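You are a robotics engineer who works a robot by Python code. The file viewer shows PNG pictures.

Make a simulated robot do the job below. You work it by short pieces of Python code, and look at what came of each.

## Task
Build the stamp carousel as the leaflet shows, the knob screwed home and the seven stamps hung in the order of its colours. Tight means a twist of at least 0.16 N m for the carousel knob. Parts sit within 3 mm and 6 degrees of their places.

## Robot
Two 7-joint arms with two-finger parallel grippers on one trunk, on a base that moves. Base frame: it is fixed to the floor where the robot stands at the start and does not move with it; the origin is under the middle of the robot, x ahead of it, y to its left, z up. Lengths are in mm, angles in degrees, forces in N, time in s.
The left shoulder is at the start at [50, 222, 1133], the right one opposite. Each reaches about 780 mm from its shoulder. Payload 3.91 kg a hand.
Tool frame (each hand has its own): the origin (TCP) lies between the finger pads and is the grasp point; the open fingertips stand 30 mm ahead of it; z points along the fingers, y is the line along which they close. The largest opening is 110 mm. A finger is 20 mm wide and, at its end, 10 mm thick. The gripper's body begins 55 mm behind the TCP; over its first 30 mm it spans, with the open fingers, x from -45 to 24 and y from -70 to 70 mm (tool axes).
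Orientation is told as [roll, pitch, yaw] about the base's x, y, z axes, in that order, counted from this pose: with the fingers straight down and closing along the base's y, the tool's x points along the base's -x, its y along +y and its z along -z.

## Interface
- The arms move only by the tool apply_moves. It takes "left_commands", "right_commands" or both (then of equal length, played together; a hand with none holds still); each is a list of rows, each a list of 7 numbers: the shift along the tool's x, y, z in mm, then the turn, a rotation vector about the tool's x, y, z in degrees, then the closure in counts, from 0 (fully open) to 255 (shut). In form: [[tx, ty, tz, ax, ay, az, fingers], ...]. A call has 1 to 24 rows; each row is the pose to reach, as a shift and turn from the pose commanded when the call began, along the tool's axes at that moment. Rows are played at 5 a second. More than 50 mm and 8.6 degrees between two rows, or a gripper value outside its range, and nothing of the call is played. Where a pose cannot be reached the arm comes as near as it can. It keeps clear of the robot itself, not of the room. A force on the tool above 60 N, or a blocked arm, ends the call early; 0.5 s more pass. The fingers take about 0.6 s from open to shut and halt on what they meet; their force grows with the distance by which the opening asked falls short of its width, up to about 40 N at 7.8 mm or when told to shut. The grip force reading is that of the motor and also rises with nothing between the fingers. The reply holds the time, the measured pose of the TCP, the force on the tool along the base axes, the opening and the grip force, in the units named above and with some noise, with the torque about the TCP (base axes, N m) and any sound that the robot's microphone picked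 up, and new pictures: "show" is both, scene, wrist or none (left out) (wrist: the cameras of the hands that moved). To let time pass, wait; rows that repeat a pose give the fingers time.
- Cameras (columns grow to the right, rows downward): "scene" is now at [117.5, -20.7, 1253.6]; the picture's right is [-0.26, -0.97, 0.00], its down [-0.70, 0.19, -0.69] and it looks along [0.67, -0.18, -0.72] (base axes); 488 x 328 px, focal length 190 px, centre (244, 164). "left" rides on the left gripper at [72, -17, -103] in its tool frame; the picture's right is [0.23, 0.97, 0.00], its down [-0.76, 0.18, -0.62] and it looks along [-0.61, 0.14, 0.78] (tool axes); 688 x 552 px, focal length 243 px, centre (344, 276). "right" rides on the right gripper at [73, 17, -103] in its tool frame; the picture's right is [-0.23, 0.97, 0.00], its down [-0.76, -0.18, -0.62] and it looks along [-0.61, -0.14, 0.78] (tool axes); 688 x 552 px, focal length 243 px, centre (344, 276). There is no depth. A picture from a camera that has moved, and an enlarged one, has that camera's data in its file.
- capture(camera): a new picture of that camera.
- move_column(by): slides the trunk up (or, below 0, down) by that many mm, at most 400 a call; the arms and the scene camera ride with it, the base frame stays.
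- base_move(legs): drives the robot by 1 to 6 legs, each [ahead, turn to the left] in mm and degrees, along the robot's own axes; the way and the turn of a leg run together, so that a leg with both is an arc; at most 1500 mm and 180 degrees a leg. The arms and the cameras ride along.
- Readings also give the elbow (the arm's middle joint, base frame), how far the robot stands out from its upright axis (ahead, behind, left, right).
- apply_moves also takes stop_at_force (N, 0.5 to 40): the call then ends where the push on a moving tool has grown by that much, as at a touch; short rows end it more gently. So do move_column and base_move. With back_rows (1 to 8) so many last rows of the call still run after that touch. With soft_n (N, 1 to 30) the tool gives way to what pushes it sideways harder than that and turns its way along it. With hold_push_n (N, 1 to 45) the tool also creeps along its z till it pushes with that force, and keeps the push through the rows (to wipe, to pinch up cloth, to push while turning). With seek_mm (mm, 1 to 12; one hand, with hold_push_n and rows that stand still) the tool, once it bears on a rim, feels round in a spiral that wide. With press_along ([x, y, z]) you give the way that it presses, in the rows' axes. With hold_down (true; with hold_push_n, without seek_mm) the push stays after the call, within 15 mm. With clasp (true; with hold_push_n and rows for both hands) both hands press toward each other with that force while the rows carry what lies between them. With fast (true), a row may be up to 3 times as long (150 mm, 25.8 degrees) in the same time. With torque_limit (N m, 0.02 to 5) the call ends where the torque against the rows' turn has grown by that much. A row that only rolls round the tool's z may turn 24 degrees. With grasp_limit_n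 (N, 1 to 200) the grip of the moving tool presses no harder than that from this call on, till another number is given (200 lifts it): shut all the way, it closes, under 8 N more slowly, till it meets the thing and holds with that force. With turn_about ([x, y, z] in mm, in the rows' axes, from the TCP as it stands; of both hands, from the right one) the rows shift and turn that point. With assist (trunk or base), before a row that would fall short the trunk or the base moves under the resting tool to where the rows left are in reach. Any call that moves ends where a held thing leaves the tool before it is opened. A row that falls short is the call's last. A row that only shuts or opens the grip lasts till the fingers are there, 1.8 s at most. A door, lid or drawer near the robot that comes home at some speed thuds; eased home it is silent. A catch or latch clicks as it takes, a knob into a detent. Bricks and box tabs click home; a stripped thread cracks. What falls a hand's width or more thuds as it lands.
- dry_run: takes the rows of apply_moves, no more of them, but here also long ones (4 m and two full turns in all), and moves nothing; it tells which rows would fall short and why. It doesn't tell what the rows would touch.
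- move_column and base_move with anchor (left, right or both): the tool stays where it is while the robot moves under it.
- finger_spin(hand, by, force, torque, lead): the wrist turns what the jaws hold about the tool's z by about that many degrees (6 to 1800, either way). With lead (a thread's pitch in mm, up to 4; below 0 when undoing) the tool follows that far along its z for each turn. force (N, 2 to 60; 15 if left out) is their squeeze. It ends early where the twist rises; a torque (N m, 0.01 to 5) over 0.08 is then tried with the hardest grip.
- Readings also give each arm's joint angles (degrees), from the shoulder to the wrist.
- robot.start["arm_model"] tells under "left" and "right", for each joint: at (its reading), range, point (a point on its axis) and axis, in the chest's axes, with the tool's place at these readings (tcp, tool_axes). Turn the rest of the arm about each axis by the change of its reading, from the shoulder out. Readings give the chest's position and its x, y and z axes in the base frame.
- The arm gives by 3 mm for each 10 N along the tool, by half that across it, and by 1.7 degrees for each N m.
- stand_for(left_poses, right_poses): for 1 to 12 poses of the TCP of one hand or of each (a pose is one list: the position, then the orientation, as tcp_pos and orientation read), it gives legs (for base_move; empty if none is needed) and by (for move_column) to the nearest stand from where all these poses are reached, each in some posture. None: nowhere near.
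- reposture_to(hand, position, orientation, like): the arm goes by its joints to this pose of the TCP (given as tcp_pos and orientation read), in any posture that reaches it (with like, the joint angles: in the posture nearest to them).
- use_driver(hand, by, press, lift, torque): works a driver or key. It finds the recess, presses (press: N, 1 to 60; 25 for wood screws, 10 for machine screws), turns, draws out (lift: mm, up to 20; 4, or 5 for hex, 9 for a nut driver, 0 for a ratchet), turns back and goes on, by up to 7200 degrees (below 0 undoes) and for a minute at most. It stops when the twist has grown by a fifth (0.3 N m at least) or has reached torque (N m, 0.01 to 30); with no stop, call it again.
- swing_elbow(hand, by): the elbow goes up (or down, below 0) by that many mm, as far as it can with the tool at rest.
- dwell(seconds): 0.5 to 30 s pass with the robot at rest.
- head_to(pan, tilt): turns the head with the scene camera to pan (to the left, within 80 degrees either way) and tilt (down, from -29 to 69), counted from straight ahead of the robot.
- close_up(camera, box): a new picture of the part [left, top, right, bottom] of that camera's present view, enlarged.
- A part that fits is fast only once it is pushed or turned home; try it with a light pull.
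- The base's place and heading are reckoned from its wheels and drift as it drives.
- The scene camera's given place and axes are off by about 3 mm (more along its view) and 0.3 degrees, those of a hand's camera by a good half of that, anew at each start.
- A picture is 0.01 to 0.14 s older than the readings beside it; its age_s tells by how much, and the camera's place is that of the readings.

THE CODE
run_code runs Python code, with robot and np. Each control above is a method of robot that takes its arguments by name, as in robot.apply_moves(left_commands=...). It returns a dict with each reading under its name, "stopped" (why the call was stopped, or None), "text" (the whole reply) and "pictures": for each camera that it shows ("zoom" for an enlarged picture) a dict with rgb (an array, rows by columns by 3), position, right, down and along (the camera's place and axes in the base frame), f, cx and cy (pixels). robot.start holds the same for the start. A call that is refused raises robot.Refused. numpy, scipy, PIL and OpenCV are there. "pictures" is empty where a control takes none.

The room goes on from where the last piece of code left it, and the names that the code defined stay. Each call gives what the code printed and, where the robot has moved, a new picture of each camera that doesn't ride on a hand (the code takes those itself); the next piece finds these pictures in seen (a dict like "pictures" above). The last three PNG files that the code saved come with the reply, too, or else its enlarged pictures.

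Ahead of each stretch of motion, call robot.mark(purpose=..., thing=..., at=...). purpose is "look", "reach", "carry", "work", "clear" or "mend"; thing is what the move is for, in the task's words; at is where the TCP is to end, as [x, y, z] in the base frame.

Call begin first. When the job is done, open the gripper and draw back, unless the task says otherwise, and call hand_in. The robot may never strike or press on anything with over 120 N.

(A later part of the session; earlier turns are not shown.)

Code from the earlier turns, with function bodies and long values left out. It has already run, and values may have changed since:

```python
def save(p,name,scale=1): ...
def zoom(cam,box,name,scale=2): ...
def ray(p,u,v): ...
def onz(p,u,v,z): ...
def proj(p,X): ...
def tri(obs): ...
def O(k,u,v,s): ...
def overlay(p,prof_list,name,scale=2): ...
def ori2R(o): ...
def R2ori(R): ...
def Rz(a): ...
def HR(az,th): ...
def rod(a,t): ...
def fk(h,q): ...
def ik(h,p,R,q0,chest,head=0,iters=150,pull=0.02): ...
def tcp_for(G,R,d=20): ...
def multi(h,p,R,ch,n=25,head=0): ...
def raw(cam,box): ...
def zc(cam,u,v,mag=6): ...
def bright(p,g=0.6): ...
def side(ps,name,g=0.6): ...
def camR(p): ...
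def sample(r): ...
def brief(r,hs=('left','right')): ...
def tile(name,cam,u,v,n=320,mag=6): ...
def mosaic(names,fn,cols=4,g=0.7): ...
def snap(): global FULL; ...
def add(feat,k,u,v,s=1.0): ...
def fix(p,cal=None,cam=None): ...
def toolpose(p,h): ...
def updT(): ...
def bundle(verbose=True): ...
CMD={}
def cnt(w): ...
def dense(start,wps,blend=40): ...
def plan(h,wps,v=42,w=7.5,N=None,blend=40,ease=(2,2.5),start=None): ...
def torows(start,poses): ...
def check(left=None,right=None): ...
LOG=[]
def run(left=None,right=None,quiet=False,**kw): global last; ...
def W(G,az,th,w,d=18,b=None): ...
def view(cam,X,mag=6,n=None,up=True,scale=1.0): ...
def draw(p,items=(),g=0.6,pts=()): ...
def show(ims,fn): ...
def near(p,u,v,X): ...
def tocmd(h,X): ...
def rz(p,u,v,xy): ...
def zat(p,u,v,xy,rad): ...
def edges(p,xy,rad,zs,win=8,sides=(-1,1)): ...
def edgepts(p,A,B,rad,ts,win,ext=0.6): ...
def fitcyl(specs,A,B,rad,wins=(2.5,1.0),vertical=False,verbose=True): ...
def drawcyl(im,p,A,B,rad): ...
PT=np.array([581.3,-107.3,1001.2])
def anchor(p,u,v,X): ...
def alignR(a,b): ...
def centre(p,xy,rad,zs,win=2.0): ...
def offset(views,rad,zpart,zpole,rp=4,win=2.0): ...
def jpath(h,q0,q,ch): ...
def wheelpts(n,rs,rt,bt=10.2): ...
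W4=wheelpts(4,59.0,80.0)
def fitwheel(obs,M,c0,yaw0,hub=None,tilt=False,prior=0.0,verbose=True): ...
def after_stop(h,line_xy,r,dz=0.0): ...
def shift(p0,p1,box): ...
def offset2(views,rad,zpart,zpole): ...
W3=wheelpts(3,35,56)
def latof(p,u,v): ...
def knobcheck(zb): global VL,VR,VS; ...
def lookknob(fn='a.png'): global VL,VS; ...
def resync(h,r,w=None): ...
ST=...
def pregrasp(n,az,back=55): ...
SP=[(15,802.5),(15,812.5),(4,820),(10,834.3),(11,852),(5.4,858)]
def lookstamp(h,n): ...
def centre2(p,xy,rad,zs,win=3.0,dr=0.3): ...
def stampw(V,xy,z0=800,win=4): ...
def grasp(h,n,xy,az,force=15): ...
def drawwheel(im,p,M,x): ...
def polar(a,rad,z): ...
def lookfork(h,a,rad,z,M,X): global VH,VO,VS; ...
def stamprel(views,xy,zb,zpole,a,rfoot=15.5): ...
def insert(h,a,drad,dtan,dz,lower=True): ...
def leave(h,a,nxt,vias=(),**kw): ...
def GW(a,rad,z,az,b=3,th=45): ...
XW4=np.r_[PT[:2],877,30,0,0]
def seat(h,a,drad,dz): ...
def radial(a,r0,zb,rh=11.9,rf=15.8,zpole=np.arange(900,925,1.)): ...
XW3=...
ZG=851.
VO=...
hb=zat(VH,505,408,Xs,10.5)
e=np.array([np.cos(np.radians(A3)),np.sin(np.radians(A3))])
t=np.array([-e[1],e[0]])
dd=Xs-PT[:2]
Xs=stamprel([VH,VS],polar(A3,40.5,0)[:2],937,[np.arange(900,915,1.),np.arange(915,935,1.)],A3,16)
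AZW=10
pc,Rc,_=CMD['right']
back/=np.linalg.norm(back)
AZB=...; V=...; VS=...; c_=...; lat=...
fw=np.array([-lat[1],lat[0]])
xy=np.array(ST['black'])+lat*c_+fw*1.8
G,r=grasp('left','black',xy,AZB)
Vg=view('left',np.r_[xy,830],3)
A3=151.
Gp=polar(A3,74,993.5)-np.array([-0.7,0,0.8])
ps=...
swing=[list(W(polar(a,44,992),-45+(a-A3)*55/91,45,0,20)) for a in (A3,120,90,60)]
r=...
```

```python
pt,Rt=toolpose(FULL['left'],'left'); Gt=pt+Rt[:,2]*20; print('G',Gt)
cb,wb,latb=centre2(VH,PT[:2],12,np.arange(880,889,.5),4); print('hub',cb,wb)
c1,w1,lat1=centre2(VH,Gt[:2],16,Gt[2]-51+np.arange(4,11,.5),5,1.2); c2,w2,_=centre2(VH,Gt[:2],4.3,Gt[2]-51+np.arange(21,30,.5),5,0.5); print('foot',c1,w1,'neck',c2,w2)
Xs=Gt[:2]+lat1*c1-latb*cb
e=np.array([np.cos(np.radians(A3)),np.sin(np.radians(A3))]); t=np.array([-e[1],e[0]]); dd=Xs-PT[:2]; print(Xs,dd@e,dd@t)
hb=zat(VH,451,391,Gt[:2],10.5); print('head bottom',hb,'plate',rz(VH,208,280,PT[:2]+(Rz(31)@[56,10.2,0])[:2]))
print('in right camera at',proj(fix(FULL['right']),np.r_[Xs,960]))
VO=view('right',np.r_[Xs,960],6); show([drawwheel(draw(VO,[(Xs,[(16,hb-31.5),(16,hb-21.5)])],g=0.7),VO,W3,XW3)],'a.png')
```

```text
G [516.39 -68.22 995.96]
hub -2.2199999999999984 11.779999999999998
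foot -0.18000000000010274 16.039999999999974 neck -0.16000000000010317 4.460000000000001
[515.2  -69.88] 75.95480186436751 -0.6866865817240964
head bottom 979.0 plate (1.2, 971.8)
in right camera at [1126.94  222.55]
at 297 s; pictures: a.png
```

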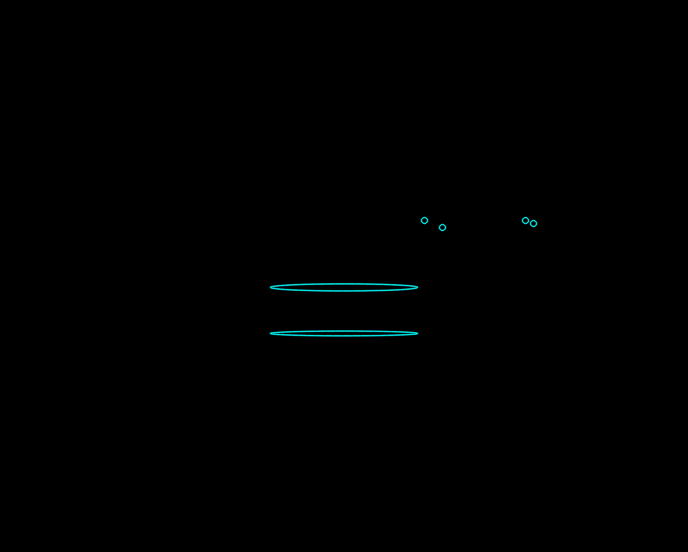

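```python
pc,Rc,_=CMD['left']; Gc=pc+Rc[:,2]*20; dl=np.r_[Xs,0]-np.r_[Gc[:2],0]; print(dl); zc_=Gc[2]-2.3
ps=plan('left',[GW(A3,64,zc_,-45),GW(A3,44,zc_-0.5,-45,b=2)],v=5,ease=(1,1))
r=run(left=ps,stop_at_force=3)
VH=view('left',polar(A3,44,972),2.6,scale=1.3); show([drawwheel(draw(VH,g=0.7),VH,W3,XW3)],'c.png')
if not r['stopped']:
    robot.mark(purpose='work',thing='three-arm wheel',at=tcp_for(polar(60,41,990),HR(-100,45),20).tolist())
    wp=[GW(a,44-(A3-a)/91,zc_-0.5,-45+(a-A3)*55/91,b=0) for a in np.linspace(A3,59,19)[1:]]
    ps=plan('left',wp,v=8,w=5,ease=(2,2)); print(len(ps))
    r=run(left=ps,stop_at_force=4)
XW3[3]=60
lookfork('left',60,40,972,W3,XW3)
```

```text
[-2.08  1.55  0.  ]
  err left [-0.69  0.62  2.56] [-0.27  0.13  0.02]
t 299.2 stopped None chest [118.6, 0.1, 1135.3]
  left [534.2, -76.9, 1006.6] [-0.4, -45.1, -44.7] F [0.4, -0.1, 0.4] M [-0.02, 0.0, 0.04] w 22.4 g 12.2 q [78.1, 19.0, -77.9, 117.4, 48.3, -73.8, 53.1]
  | left joints allow a turn about the tool's z of: [360.0, -170.0]
14
  err left [-1.42  0.5   2.76] [-0.52 -0.05  0.35]
t 303.1 stopped None chest [117.9, -0.2, 1138.8]
  left [606.7, -57.6, 1006.8] [0.2, -45.5, -100.4] F [-0.4, 0.0, 0.0] M [-0.01, -0.02, 0.01] w 22.4 g 11.7 q [76.7, 17.6, -68.7, 76.6, 105.8, -71.0, -47.4]
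  | left joints allow a turn about the tool's z of: [120.0, -240.0]
at 303 s; pictures: scene, c.png, a.png, b.png
```

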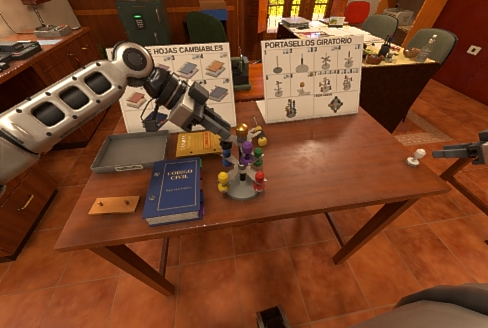

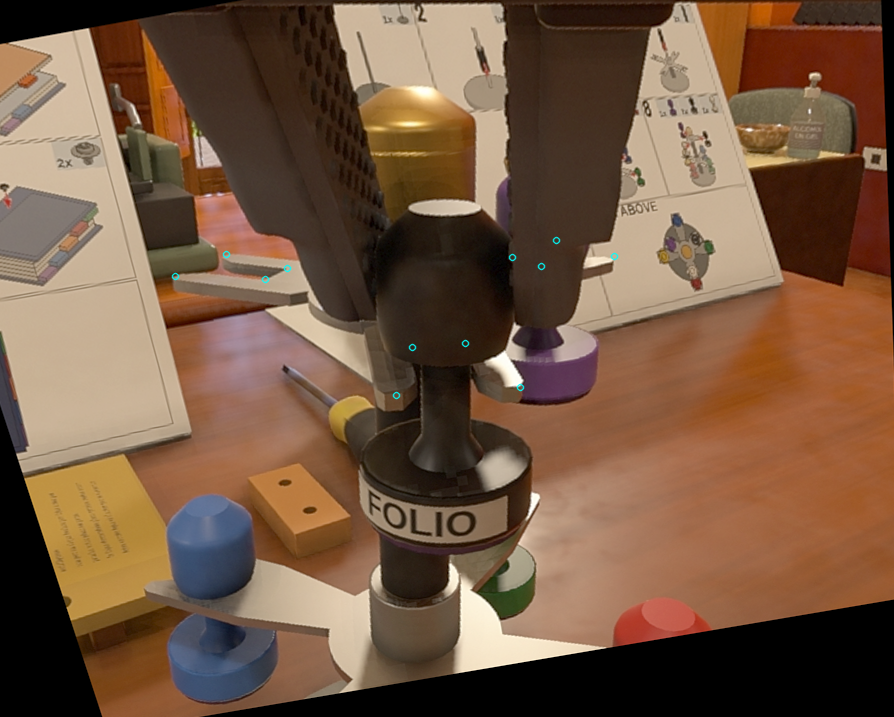

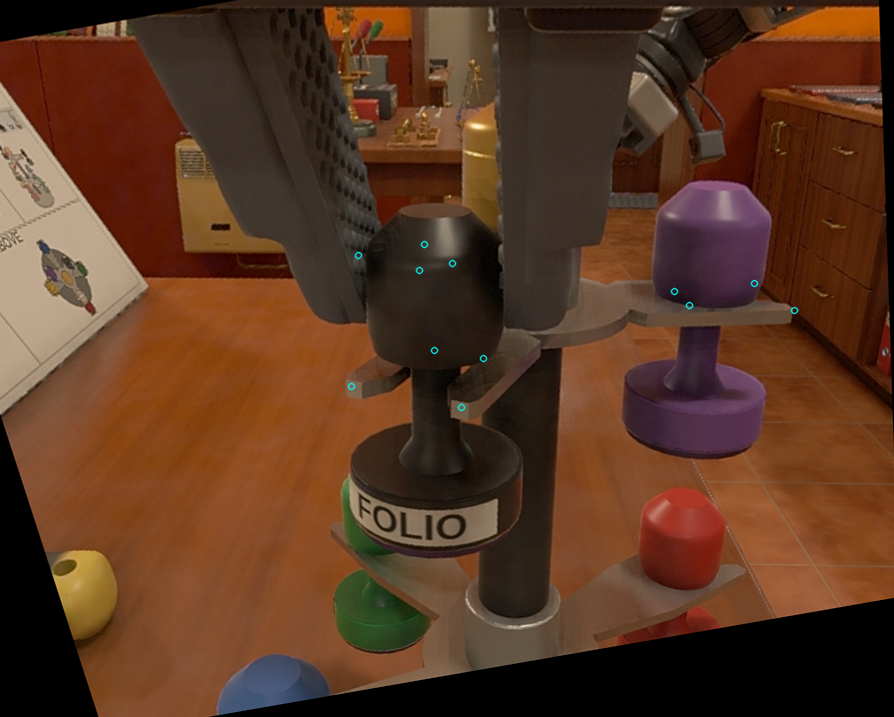

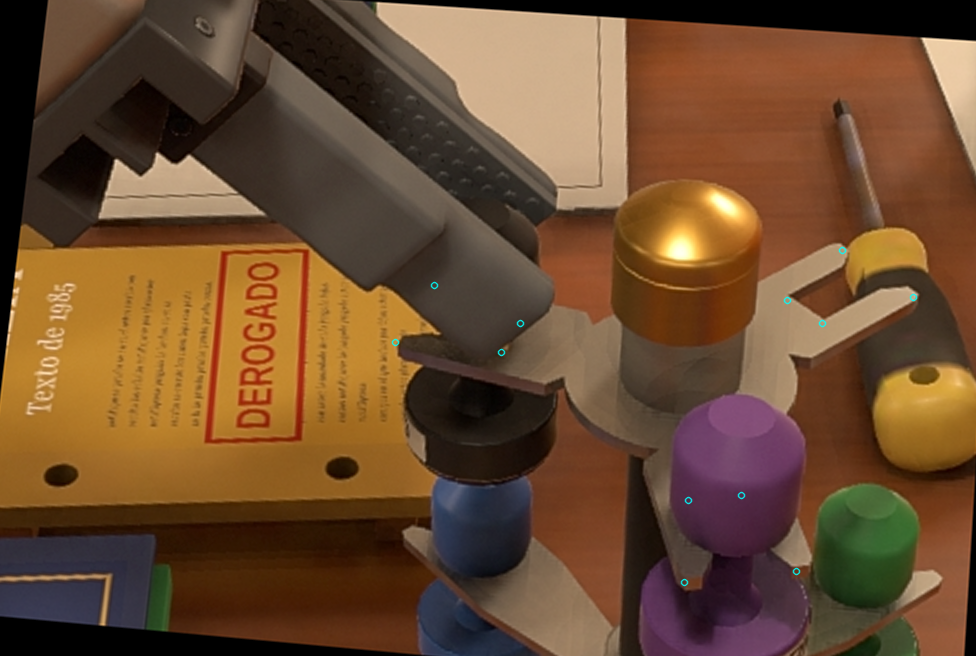

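```python
A3=61.3
cb,wb,latb=centre2(VS,PT[:2],13.8,np.arange(992,1004,1.),4)
X0=polar(A3,41,0)[:2]; c1,w1,lat1=centre2(VS,X0,16,941+np.arange(4,11,.5),5,0.6); print(cb,c1,w1)
cbh,_,latbh=centre2(VH,PT[:2],8.75,np.arange(900,915,1.),4); c2,w2,lat2=centre2(VH,X0,16,941+np.arange(4,11,.5),5,0.6); print(cbh,c2,w2)
Xs=X0+np.linalg.solve(np.array([lat1,lat2]),[c1-cb,c2-cbh]); dd=Xs-PT[:2]; print(np.linalg.norm(dd),np.degrees(np.arctan2(dd[1],dd[0])))
hb=zat(VH,436,369,Xs,10.5); print('head bottom',hb,'plate',rz(VH,459,403,PT[:2]+(Rz(A3)@[56,10.2,0])[:2]))
```

```text
0.30000000000000426 -0.3000000000001002 15.699999999999994
-0.3999999999999968 -2.520000000000053 16.299999999999983
42.340894472685825 58.94395549292619
head bottom 974.9 plate (1.6, 971.9)
at 303 s; pictures: none, as the robot has not moved
```

```python
robot.mark(purpose='carry',thing='black stamp',at=tcp_for(polar(60,41,988.5),HR(-100,45),20).tolist())
r=seat('left',60,1.3,3.4)
XW3[3]=61
lookfork('left',60,40,972,W3,XW3)
cb,wb,latb=centre2(VS,PT[:2],13.8,np.arange(992,1004,1.),4)
c1,w1,lat1=centre2(VS,X0,16,937.5+np.arange(4,11,.5),5,0.6); print(cb,c1,w1)
cbh,_,latbh=centre2(VH,PT[:2],8.75,np.arange(900,915,1.),4); c2,w2,lat2=centre2(VH,X0,16,937.5+np.arange(4,11,.5),5,0.6); print(cbh,c2,w2)
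Xs=X0+np.linalg.solve(np.array([lat1,lat2]),[c1-cb,c2-cbh]); dd=Xs-PT[:2]; print(np.linalg.norm(dd),np.degrees(np.arctan2(dd[1],dd[0])))
```

```text
err left [-1.97  1.02  1.96] [-0.52 -0.05  0.25]
t 304.2 stopped None chest [117.9, -0.1, 1138.8]
  left [605.5, -58.2, 1002.6] [0.2, -45.5, -100.5] F [-0.2, -0.6, -0.6] M [-0.02, 0.01, 0.0] w 22.4 g 11.7 q [76.3, 17.6, -68.8, 76.7, 105.6, -70.8, -47.5]
  | left joints allow a turn about the tool's z of: [120.0, -240.0]
0.2800000000000038 -0.020000000000106155 15.779999999999992
-0.7599999999999971 -2.980000000000043 16.299999999999983
42.11124400717236 58.63676372058739
at 304 s; pictures: scene, a.png, b.png
```

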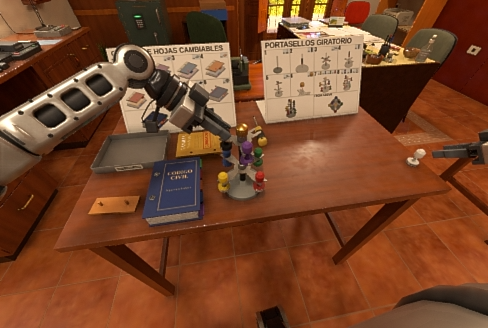

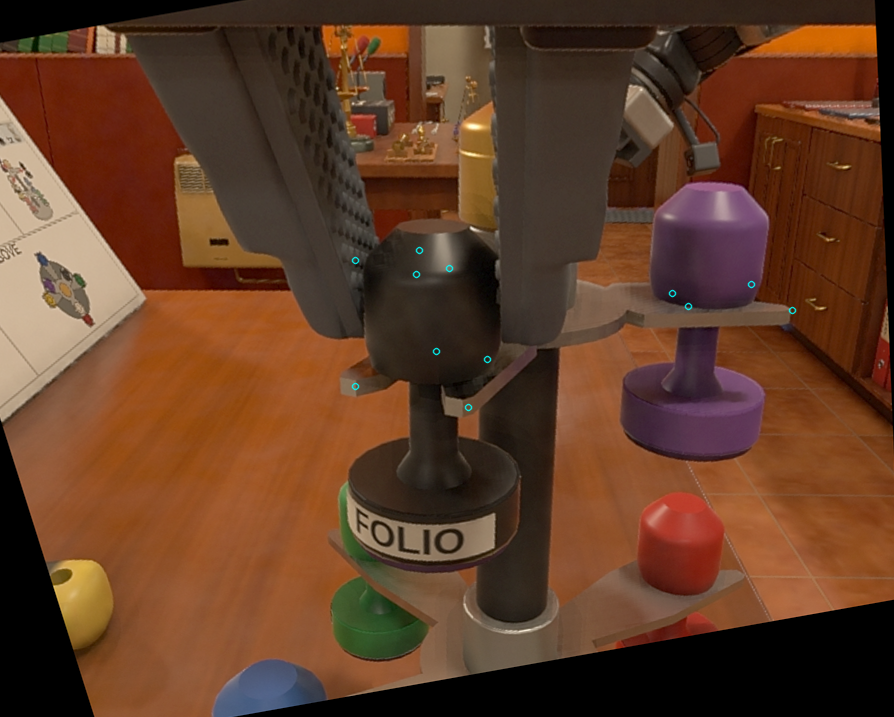

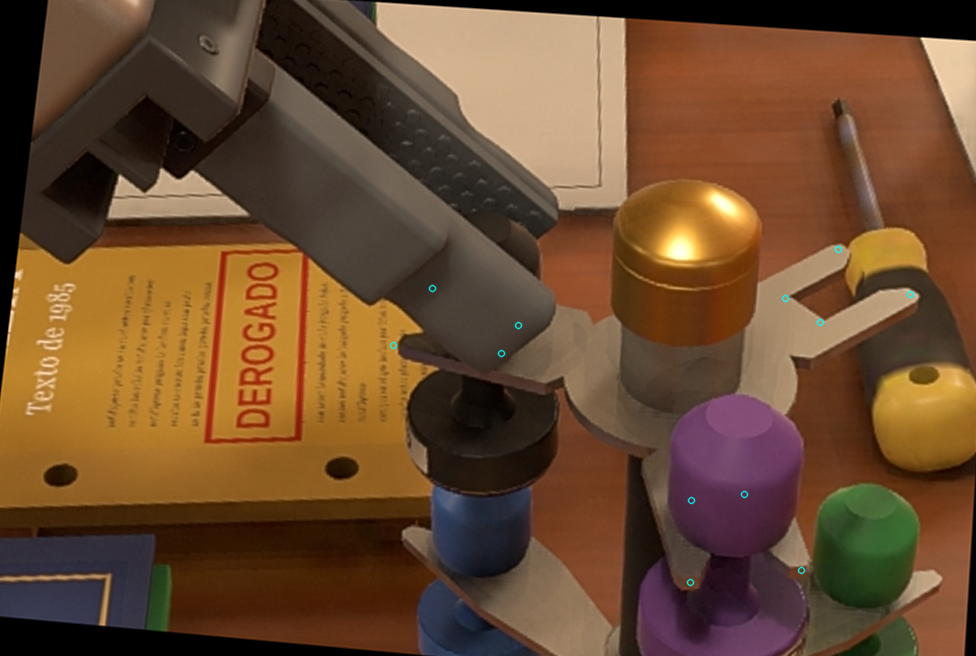

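```python
pc,Rc,_=CMD['left']; back=-np.r_[Rc[:2,2],0]; back/=np.linalg.norm(back); pc=pc-0.7*np.array([0.5,0.866,0])
ps=[[pc,Rc,255],[pc,Rc,cnt(30)],[pc+[0,0,0.5],Rc,cnt(38)]]
ps+=plan('left',[(pc+back*45+[0,0,20],Rc,cnt(46),25),W([555,95,1025],-80,45,76,20)],start=ps[-1],ease=(3,3)); print(len(ps))
if check(left=ps):
    robot.mark(purpose='clear',thing='black stamp',at=ps[-1][0].tolist())
    r=run(left=ps)
    V=view('right',np.r_[ST['white'],830],3.6); c_,lat,_=stampw(V,ST['white'])
    XW3[3]=59.5
    VS=view('scene',np.r_[PT[:2],935],4,scale=2); VL=view('left',np.r_[PT[:2],930],3.3)
    show([draw(V,[(ST['white'],SP)],g=0.9),drawwheel(draw(VL,g=0.8),VL,W3,XW3)],'a.png'); show([drawwheel(drawwheel(draw(VS,g=0.9),VS,W4,XW4),VS,W3,XW3)],'b.png')
```

```text
11
dry: every row is in reach
  err left [-1.54  0.97  3.66] [-0.37 -0.21  0.24]
t 307.3 stopped None chest [119.2, 1.6, 1139.7]
  left [551.0, 109.9, 1042.8] [0.2, -45.4, -79.9] F [0.6, -0.5, 0.1] M [-0.03, 0.02, 0.01] w 79.3 g 0.1 q [73.3, 55.1, -62.2, 112.1, 105.9, -65.3, -27.1]
  | left joints allow a turn about the tool's z of: [140.0, -200.0]
right foot [ 3.98 14.28] neck [-2.08  3.58] head [ 3.98 10.1 ]
at 307 s; pictures: scene, a.png, b.png
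```

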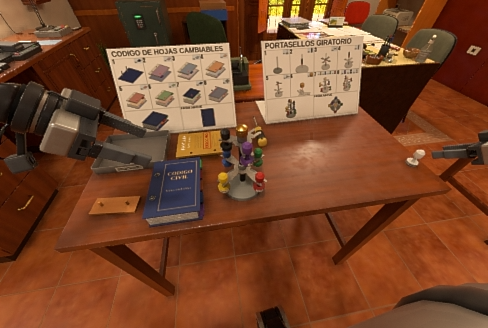

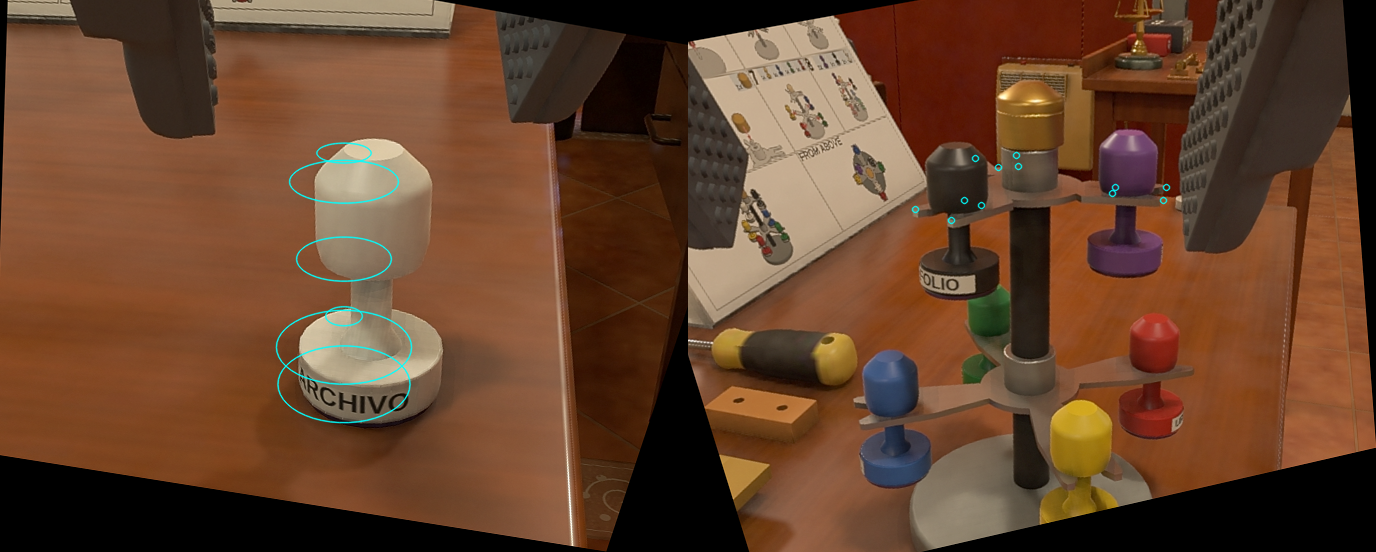

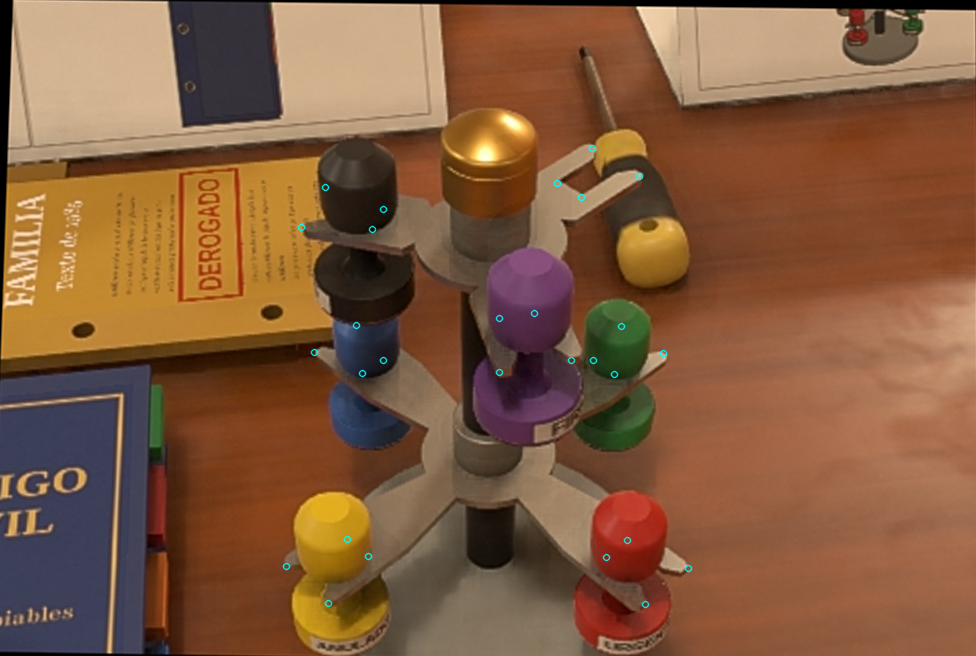

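```python
ST['white']=(np.array(ST['white'])+lat*5.9).tolist()
c_,lat,_=stampw(V,ST['white']); S2=view('scene',np.r_[ST['white'],830],6,scale=1.6); c2,lat2,_=stampw(S2,ST['white'])
xy=np.array(ST['white'])+np.linalg.solve(np.array([lat,lat2]),[c_,c2-0.4]); print(ST['white'],xy,'foot bottom',zat(V,370,427,xy,15),'top',zat(V,374,148,xy,0))
show([draw(V,[(xy,SP)],g=0.9),draw(S2,[(xy,SP)],g=0.9)],'a.png')
```

```text
right foot [-0.06 16.14] neck [0.06 4.46] head [ 0.08 11.96]
scene foot [-1.7  16.02] neck [-1.54  4.56] head [-1.64 12.  ]
[517.0771201487661, -673.387935155332] [ 519.29 -673.38] foot bottom 799.5 top 858.1
at 307 s; pictures: a.png
```

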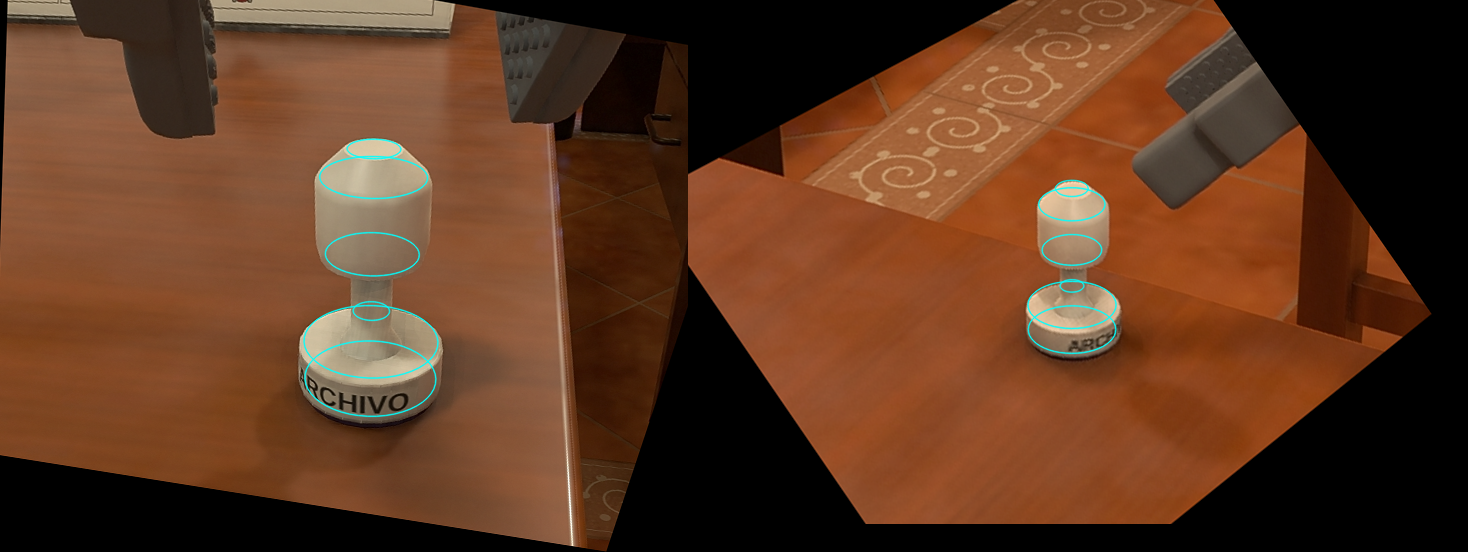

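```python
xy=np.array([518.8,-673.4])
G,r=grasp('right','white',xy,AZW)
Vg=view('right',np.r_[xy,830],3)
A3=299.5
Gp=polar(A3,73,993.5)-np.array([0.8,0.3,0.3])
ps=plan('right',[W(G+[2,10,72],AZW+5,45,0,20,b=45),W([595,-390,990],65,45,0,20,b=110),W(polar(A3-8,122,997),97,45,0,20,b=30),W(Gp,100,45,0,20)],ease=(3,3.5),v=42,w=7.9)
print(len(ps))
swing=[list(W(polar(a,43,992),100+(a-A3)*55/89,45,0,20)) for a in (A3,270,240,210)]
if 21<r['right_gripper_width']<25 and check(right=ps+swing):
    robot.mark(purpose='carry',thing='white stamp',at=tcp_for(polar(A3,42,990),HR(100,45),20).tolist())
    r=run(right=ps)
    lookfork('right',A3,52,972,W3,XW3)
    print(toolpose(FULL['right'],'right')[0]-CMD['right'][0])
    show([draw(Vg,g=0.8)],'c.png')
    Xs=stamprel([VH,VS],polar(A3,73,0)[:2],942,[np.arange(900,915,1.),np.arange(900,912,1.)],A3,16)
```

```text
err right [-0.95  1.38  1.43] [-0.1  -0.22 -0.24]
t 310.3 stopped None chest [119.3, 1.6, 1139.7]
  right [507.6, -675.4, 864.2] [-0.2, -45.2, 9.9] F [0.2, -0.2, 0.4] M [0.01, -0.02, 0.0] w 22.5 g 12.2 q [68.0, 89.1, -102.9, 54.9, 164.7, -42.3, -84.2]
  | right joints allow a turn about the tool's z of: [250.0, -80.0]
18
dry: every row is in reach
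  err right [0.6  1.46 0.36] [0.16 0.24 0.01]
t 314.4 stopped None chest [118.0, 0.2, 1140.4]
  right [619.5, -183.6, 1007.7] [0.3, -45.2, 99.8] F [0.5, -0.2, -0.5] M [-0.02, 0.02, -0.05] w 22.5 g 11.7 q [85.6, 48.8, -82.7, 76.9, 129.6, -79.9, -74.8]
  | right joints allow a turn about the tool's z of: [260.0, -100.0]
[0.01 1.27 1.2 ]
right pole 0.82 8.45 foot -1.02 16.44
scene pole -4.0 8.45 foot 4.3 16.68
stamp [ 616.37 -175.1 ] radial 76.28 tangential -2.87
at 314 s; pictures: scene, a.png, b.png, c.png
```

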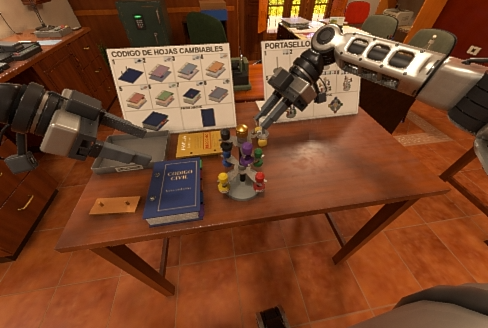

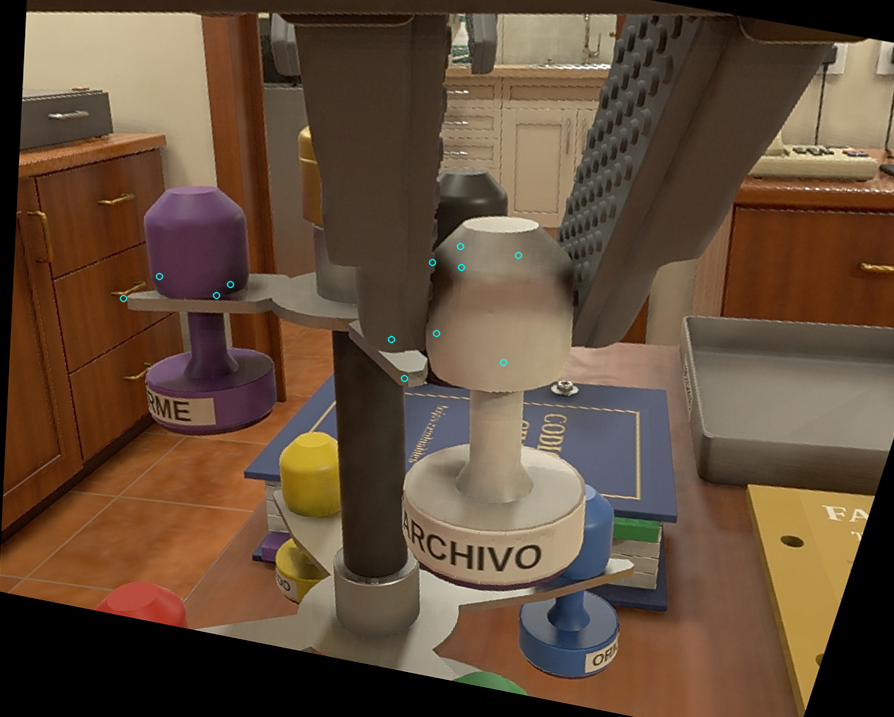

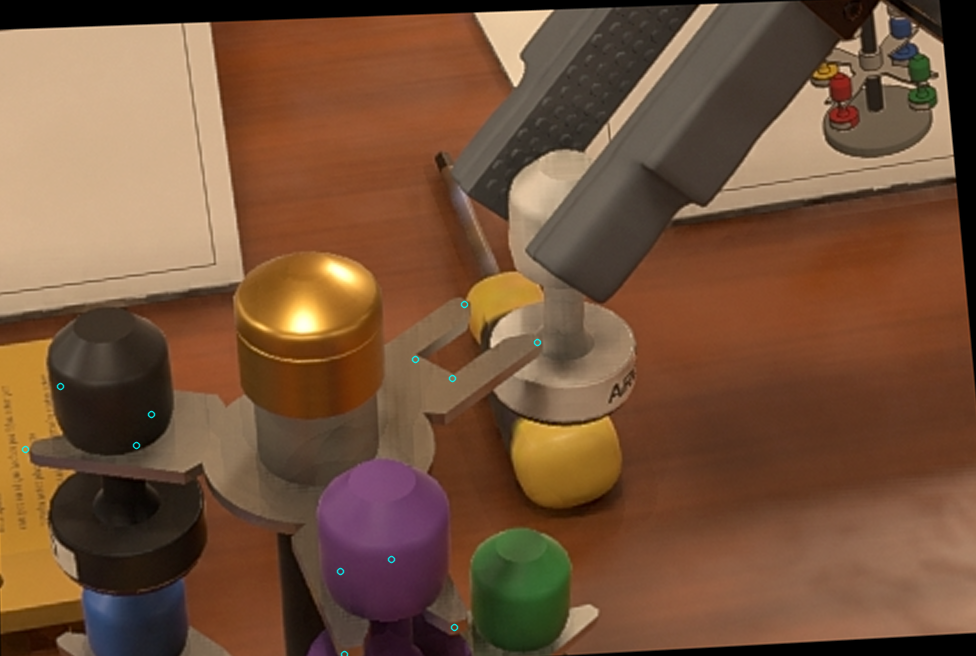

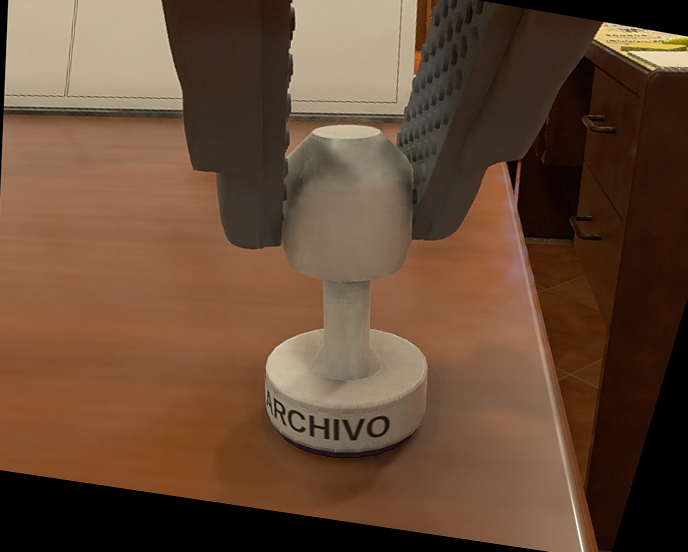

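```python
A3=300.
def relknob(X0,zb,zh=np.arange(900,915,1.)):
    cb,wb,latb=centre2(VS,PT[:2],13.8,np.arange(992,1004,1.),4); c1,w1,lat1=centre2(VS,X0,15.9,zb+np.arange(4,11,.5),5,0.4)
    cbh,wh,latbh=centre2(VH,PT[:2],12,np.arange(880,890,.5),4); c2,w2,lat2=centre2(VH,X0,16.1,zb+np.arange(4,11,.5),5,0.4); print(cb,c1,w1,'|',cbh,wh,c2,w2)
    X=X0+np.linalg.solve(np.array([lat1,lat2]),[c1-cb,c2-cbh]); dd=X-PT[:2]; print('r',np.linalg.norm(dd),'az',np.degrees(np.arctan2(dd[1],dd[0]))%360); return X
Xs=relknob(polar(A3,73,0)[:2],943)
hb=zat(VH,497,392,Xs,10.5); print('head bottom',hb,'plate',rz(VH,415,374,PT[:2]+(Rz(A3)@[56,-10.2,0])[:2]))
# lower wheel's angle, from its fork tips in the last clear scene picture
```

```text
0.4200000000000035 2.839999999999833 16.299999999999983 | 1.3200000000000047 11.799999999999997 -0.7600000000000904 16.439999999999984
r 73.60249734895847 az 297.9352463420368
head bottom 978.1 plate (1.5, 971.7)
at 314 s; pictures: none, as the robot has not moved
```

```python
pc,Rc,_=CMD['right']; Gc=pc+Rc[:,2]*20; dl=np.r_[Xs,0]-np.r_[Gc[:2],0]; print(dl); zc_=Gc[2]-1.8
ps=plan('right',[GW(A3,65,zc_,100),GW(A3,44,zc_-0.5,100,b=2)],v=5,ease=(1,1))
r=run(right=ps,stop_at_force=3)
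VH=view('right',polar(A3,44,972),2.6,scale=1.3); show([drawwheel(draw(VH,g=0.7),VH,W3,XW3)],'c.png')
if not r['stopped']:
    robot.mark(purpose='work',thing='three-arm wheel',at=tcp_for(polar(210.5,41,990),HR(48,45),20).tolist())
    dl0=dl.copy(); wp=[]
    for a in np.linspace(A3,210,19)[1:]:
        f=(A3-a)/90; dl=Rz(-52*f)@dl0; wp.append(GW(a,44-f,zc_-0.5,100-52*f,b=0))
    ps=plan('right',wp,v=8,w=5,ease=(2,2)); print(len(ps))
    r=run(right=ps,stop_at_force=4)
XW3[3]=90.5
lookfork('right',210,40,972,W3,XW3)
VS=view('scene',np.r_[PT[:2],935],4,scale=2); VO=view('left',np.r_[PT[:2],940],4)
show([drawwheel(drawwheel(draw(VS,g=0.9),VS,W4,XW4),VS,W3,XW3)],'b.png'); show([drawwheel(drawwheel(draw(VO,g=0.8),VO,W4,XW4),VO,W3,XW3)],'c.png')
```

```text
[-0.67 -1.19  0.  ]
  err right [ 1.78 -1.66  0.26] [ 0.09  0.09 -0.23]
t 316.3 stopped None chest [118.0, 0.2, 1140.4]
  right [608.2, -159.8, 1005.3] [0.1, -45.1, 99.7] F [-0.4, 0.0, 0.4] M [0.03, 0.03, -0.02] w 22.5 g 12.7 q [84.9, 48.7, -82.4, 82.5, 128.2, -76.1, -70.6]
  | right joints allow a turn about the tool's z of: [260.0, -110.0]
13
  err right [ 1.15 -0.5   1.46] [ 0.  -0.  -0.1]
t 320.4 stopped None chest [118.0, -0.0, 1137.7]
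  right [537.1, -139.6, 1006.5] [0.0, -45.0, 47.9] F [-0.4, 0.4, -0.1] M [-0.03, 0.01, 0.0] w 22.5 g 12.1 q [94.8, 67.1, -94.8, 131.3, 75.2, -45.8, 22.9]
  | right joints allow a turn about the tool's z of: [150.0, -200.0]
at 320 s; pictures: scene, a.png, b.png, c.png
```

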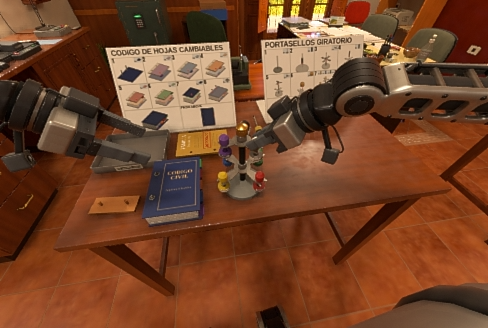

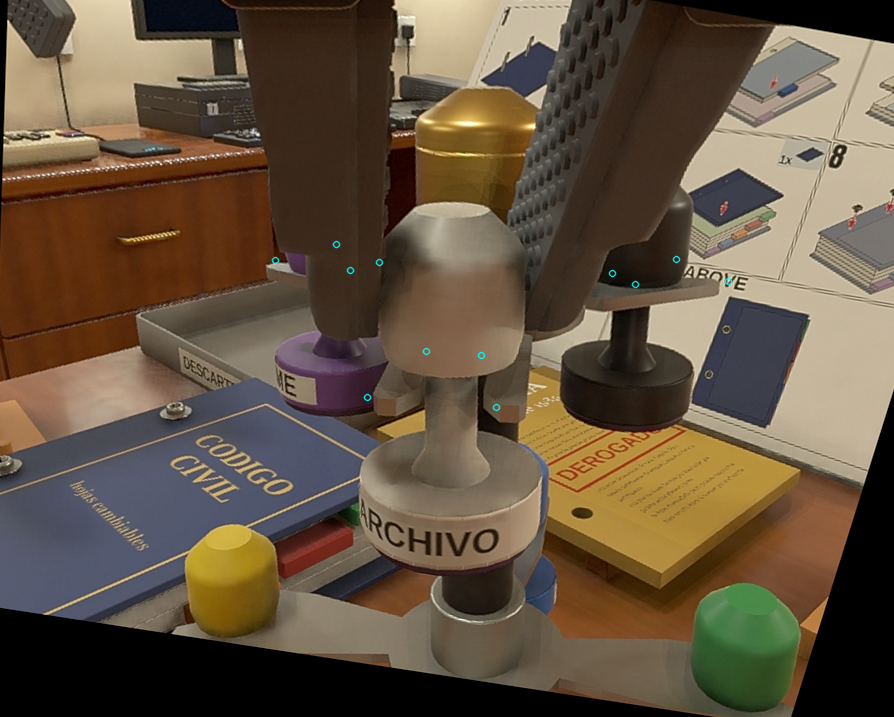

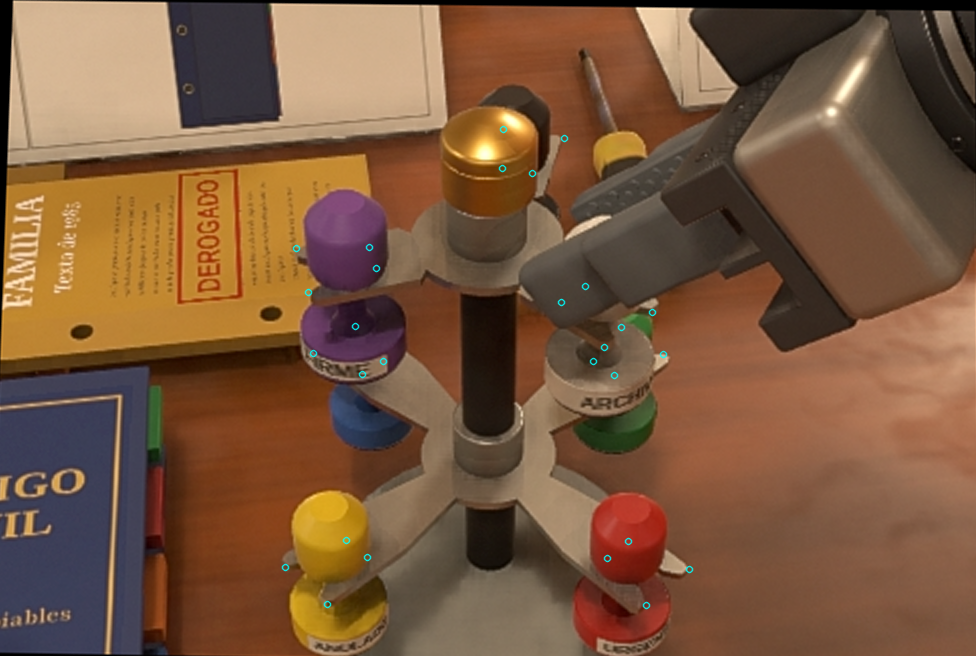

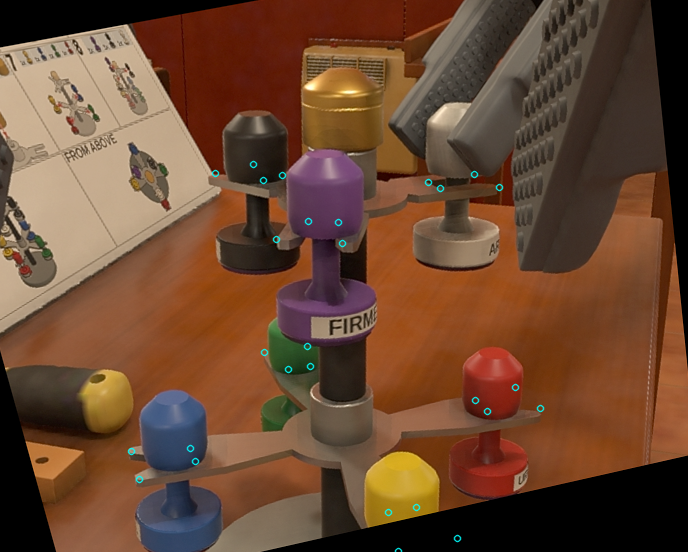

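```python
def ang(p,uv,z):
    X=onz(p,*uv,z)[:2]-PT[:2]; return np.degrees(np.arctan2(X[1],X[0]))%360,np.linalg.norm(X)
print('upper tips',[np.round(ang(VO,uv,971),1) for uv in ((284,240),(350,241))],[np.round(ang(VS,uv,971),1) for uv in ((311,298),(298,256),(557,136),(658,304))])
print('lower tips',[np.round(ang(VS,uv,877),1) for uv in ((283,560),(322,599),(686,571),(641,608),(668,358))])
X0=polar(212,42,0)[:2]
cb,wb,latb=centre2(VO,PT[:2],13.8,np.arange(993,1004,1.),4); c1,w1,lat1=centre2(VO,X0,15.9,941+np.arange(4,11,.5),5,0.4)
cbh,wh,latbh=centre2(VH,PT[:2],12,np.arange(880,890,.5),4); c2,w2,lat2=centre2(VH,X0,16.1,941+np.arange(4,11,.5),5,0.4); print(cb,c1,w1,'|',cbh,wh,c2,w2)
Xs=X0+np.linalg.solve(np.array([lat1,lat2]),[c1-cb,c2-cbh]); dd=Xs-PT[:2]; print('r',np.linalg.norm(dd),'az',np.degrees(np.arctan2(dd[1],dd[0]))%360)
hb=zat(VH,452,378,Xs,10.5); print('head bottom',hb,'plate',rz(VH,508,407,PT[:2]+(Rz(213)@[56,10.2,0])[:2]))
```

```text
upper tips [array([82.6, 56.7]), array([103.3,  54.7])] [array([103.9,  57.1]), array([84.1, 56.4]), array([322.7,  57.2]), array([224.7,  56.7])]
lower tips [array([111.3,  79.7]), array([126. ,  80.2]), array([217. ,  80.5]), array([202. ,  80.4]), array([291.5,  80.5])]
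-0.9999999999999973 2.7599999999998346 16.139999999999986 | 0.4600000000000044 11.819999999999997 -0.5400000000000951 16.399999999999984
r 45.99308041562987 az 211.44294302525353
head bottom 975.4 plate (0.7, 970.9)
at 320 s; pictures: none, as the robot has not moved
```

```python
tgt=polar(206.9,41.3,0)[:2]; dxy=np.r_[tgt-Xs,0]; print(dxy)
pc,Rc,_=CMD['right']; e0=LOG[-1][1]
robot.mark(purpose='carry',thing='white stamp',at=tcp_for(polar(209,41,988.5),HR(48,45),20).tolist())
ps=plan('right',[(pc+dxy-[0,0,1],Rc,255,1.5),(pc+dxy-[0,0,4.2],Rc,255)],v=2.5,ease=(1,1)); r=run(right=ps,stop_at_force=3)
if r['stopped']: CMD['right'][0]=np.array(r['right_tcp_pos'])-e0
XW3[3]=89; XW4[3]=29
lookfork('right',210,40,972,W3,XW3)
VS=view('scene',np.r_[PT[:2],935],4,scale=2); VO=view('left',np.r_[PT[:2],940],4)
show([drawwheel(drawwheel(draw(VS,g=0.9),VS,W4,XW4),VS,W3,XW3)],'b.png'); show([drawwheel(drawwheel(draw(VO,g=0.8),VO,W4,XW4),VO,W3,XW3)],'c.png')
X0=polar(208,41,0)[:2]
cb,wb,latb=centre2(VO,PT[:2],13.8,np.arange(993,1004,1.),4); c1,w1,lat1=centre2(VO,X0,15.9,937.5+np.arange(4,11,.5),5,0.4)
cbh,wh,latbh=centre2(VH,PT[:2],12,np.arange(880,890,.5),4); c2,w2,lat2=centre2(VH,X0,16.1,937.5+np.arange(4,11,.5),5,0.4); print(cb,c1,w1,'|',cbh,wh,c2,w2)
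Xs=X0+np.linalg.solve(np.array([lat1,lat2]),[c1-cb,c2-cbh]); dd=Xs-PT[:2]; print('r',np.linalg.norm(dd),'az',np.degrees(np.arctan2(dd[1],dd[0]))%360)
```

```text
[2.41 5.31 0.  ]
  err right [-0.15  0.9  -1.14] [-0.05 -0.05 -0.27]
t 321.7 stopped None chest [117.9, -0.0, 1137.9]
  right [538.2, -132.9, 999.7] [-0.1, -45.0, 47.8] F [-0.4, 0.1, 2.0] M [0.04, -0.07, 0.0] w 22.5 g 12.5 q [93.8, 65.7, -94.9, 130.8, 73.2, -45.4, 24.3]
  | right joints allow a turn about the tool's z of: [150.0, -200.0]
-0.5399999999999969 -0.6400000000000929 16.179999999999986 | 1.0000000000000044 11.799999999999997 -0.04000000000010573 15.999999999999995
r 40.401458483615876 az 206.30290677911995
at 322 s; pictures: scene, a.png, b.png, c.png
```

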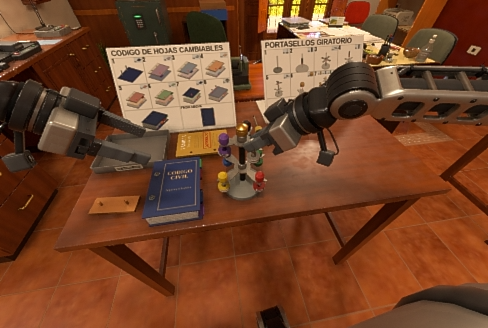

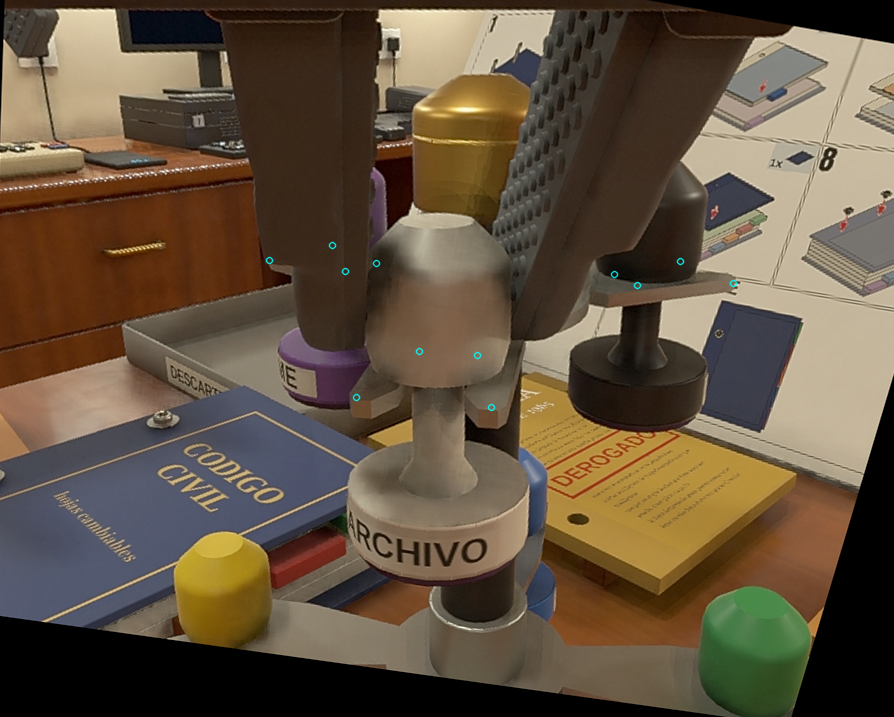

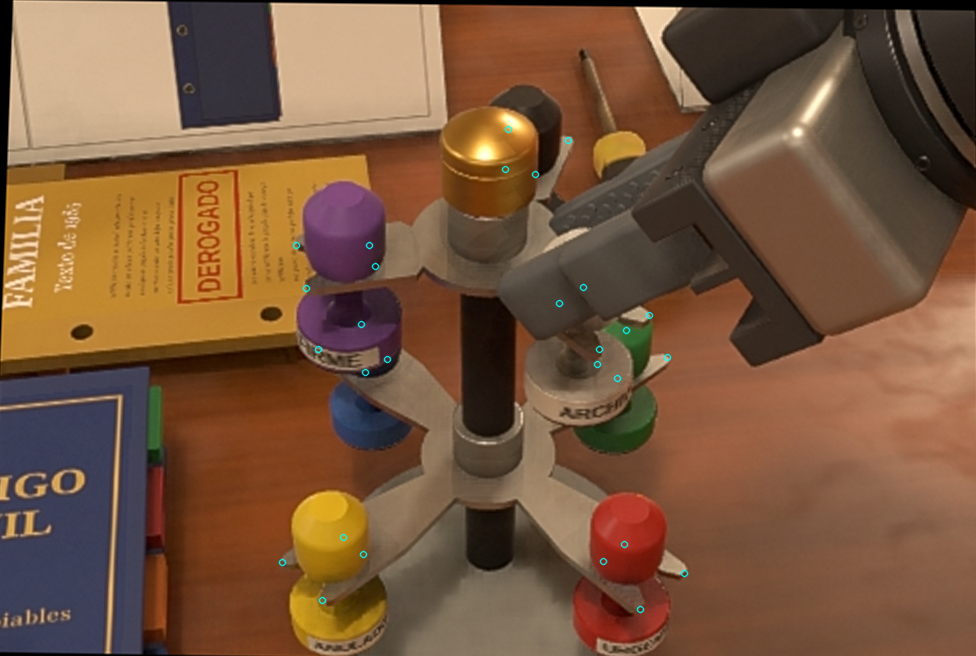

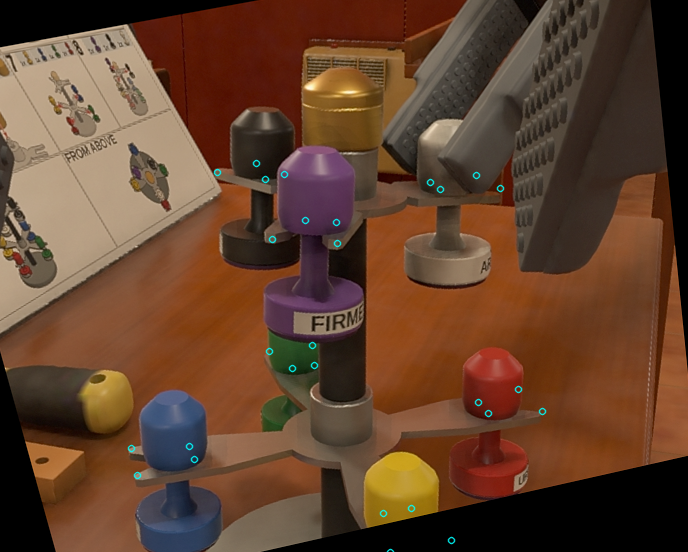

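```python
pc,Rc,_=CMD['right']; back=-np.r_[Rc[:2,2],0]; back/=np.linalg.norm(back); pc=pc+[0,0,0.8]
ps=[[pc,Rc,cnt(28)],[pc+[0,0,0.5],Rc,cnt(37)]]
ps+=plan('right',[(pc+back*42+[0,0,18],Rc,cnt(44),25),W([480,-285,1025],60,45,84,20)],start=ps[-1],ease=(3,3)); print(len(ps))
if check(right=ps):
    robot.mark(purpose='clear',thing='white stamp',at=ps[-1][0].tolist())
    r=run(right=ps)
    VS=view('scene',np.r_[PT[:2],915],3.2,scale=2.4); VL=view('left',np.r_[PT[:2],920],3.2,scale=1.5); VR=view('right',np.r_[PT[:2],920],3.2,scale=1.5)
    show([draw(VS,g=0.9)],'a.png'); show([draw(VL,g=0.75)],'b.png'); show([draw(VR,g=0.8)],'c.png')
```

```text
10
dry: every row is in reach
  err right [-1.83 -0.15  1.26] [-0.09  0.05 -0.2 ]
t 324.8 stopped None chest [117.9, -0.0, 1137.8]
  right [471.1, -297.4, 1040.4] [0.0, -44.9, 59.8] F [0.2, -0.3, -0.4] M [-0.01, -0.01, 0.0] w 84.9 g 0.0 q [96.2, 99.4, -87.6, 125.1, 120.9, -60.8, -39.4]
  | right joints allow a turn about the tool's z of: [210.0, -130.0]
at 325 s; pictures: scene, a.png, b.png, c.png
```

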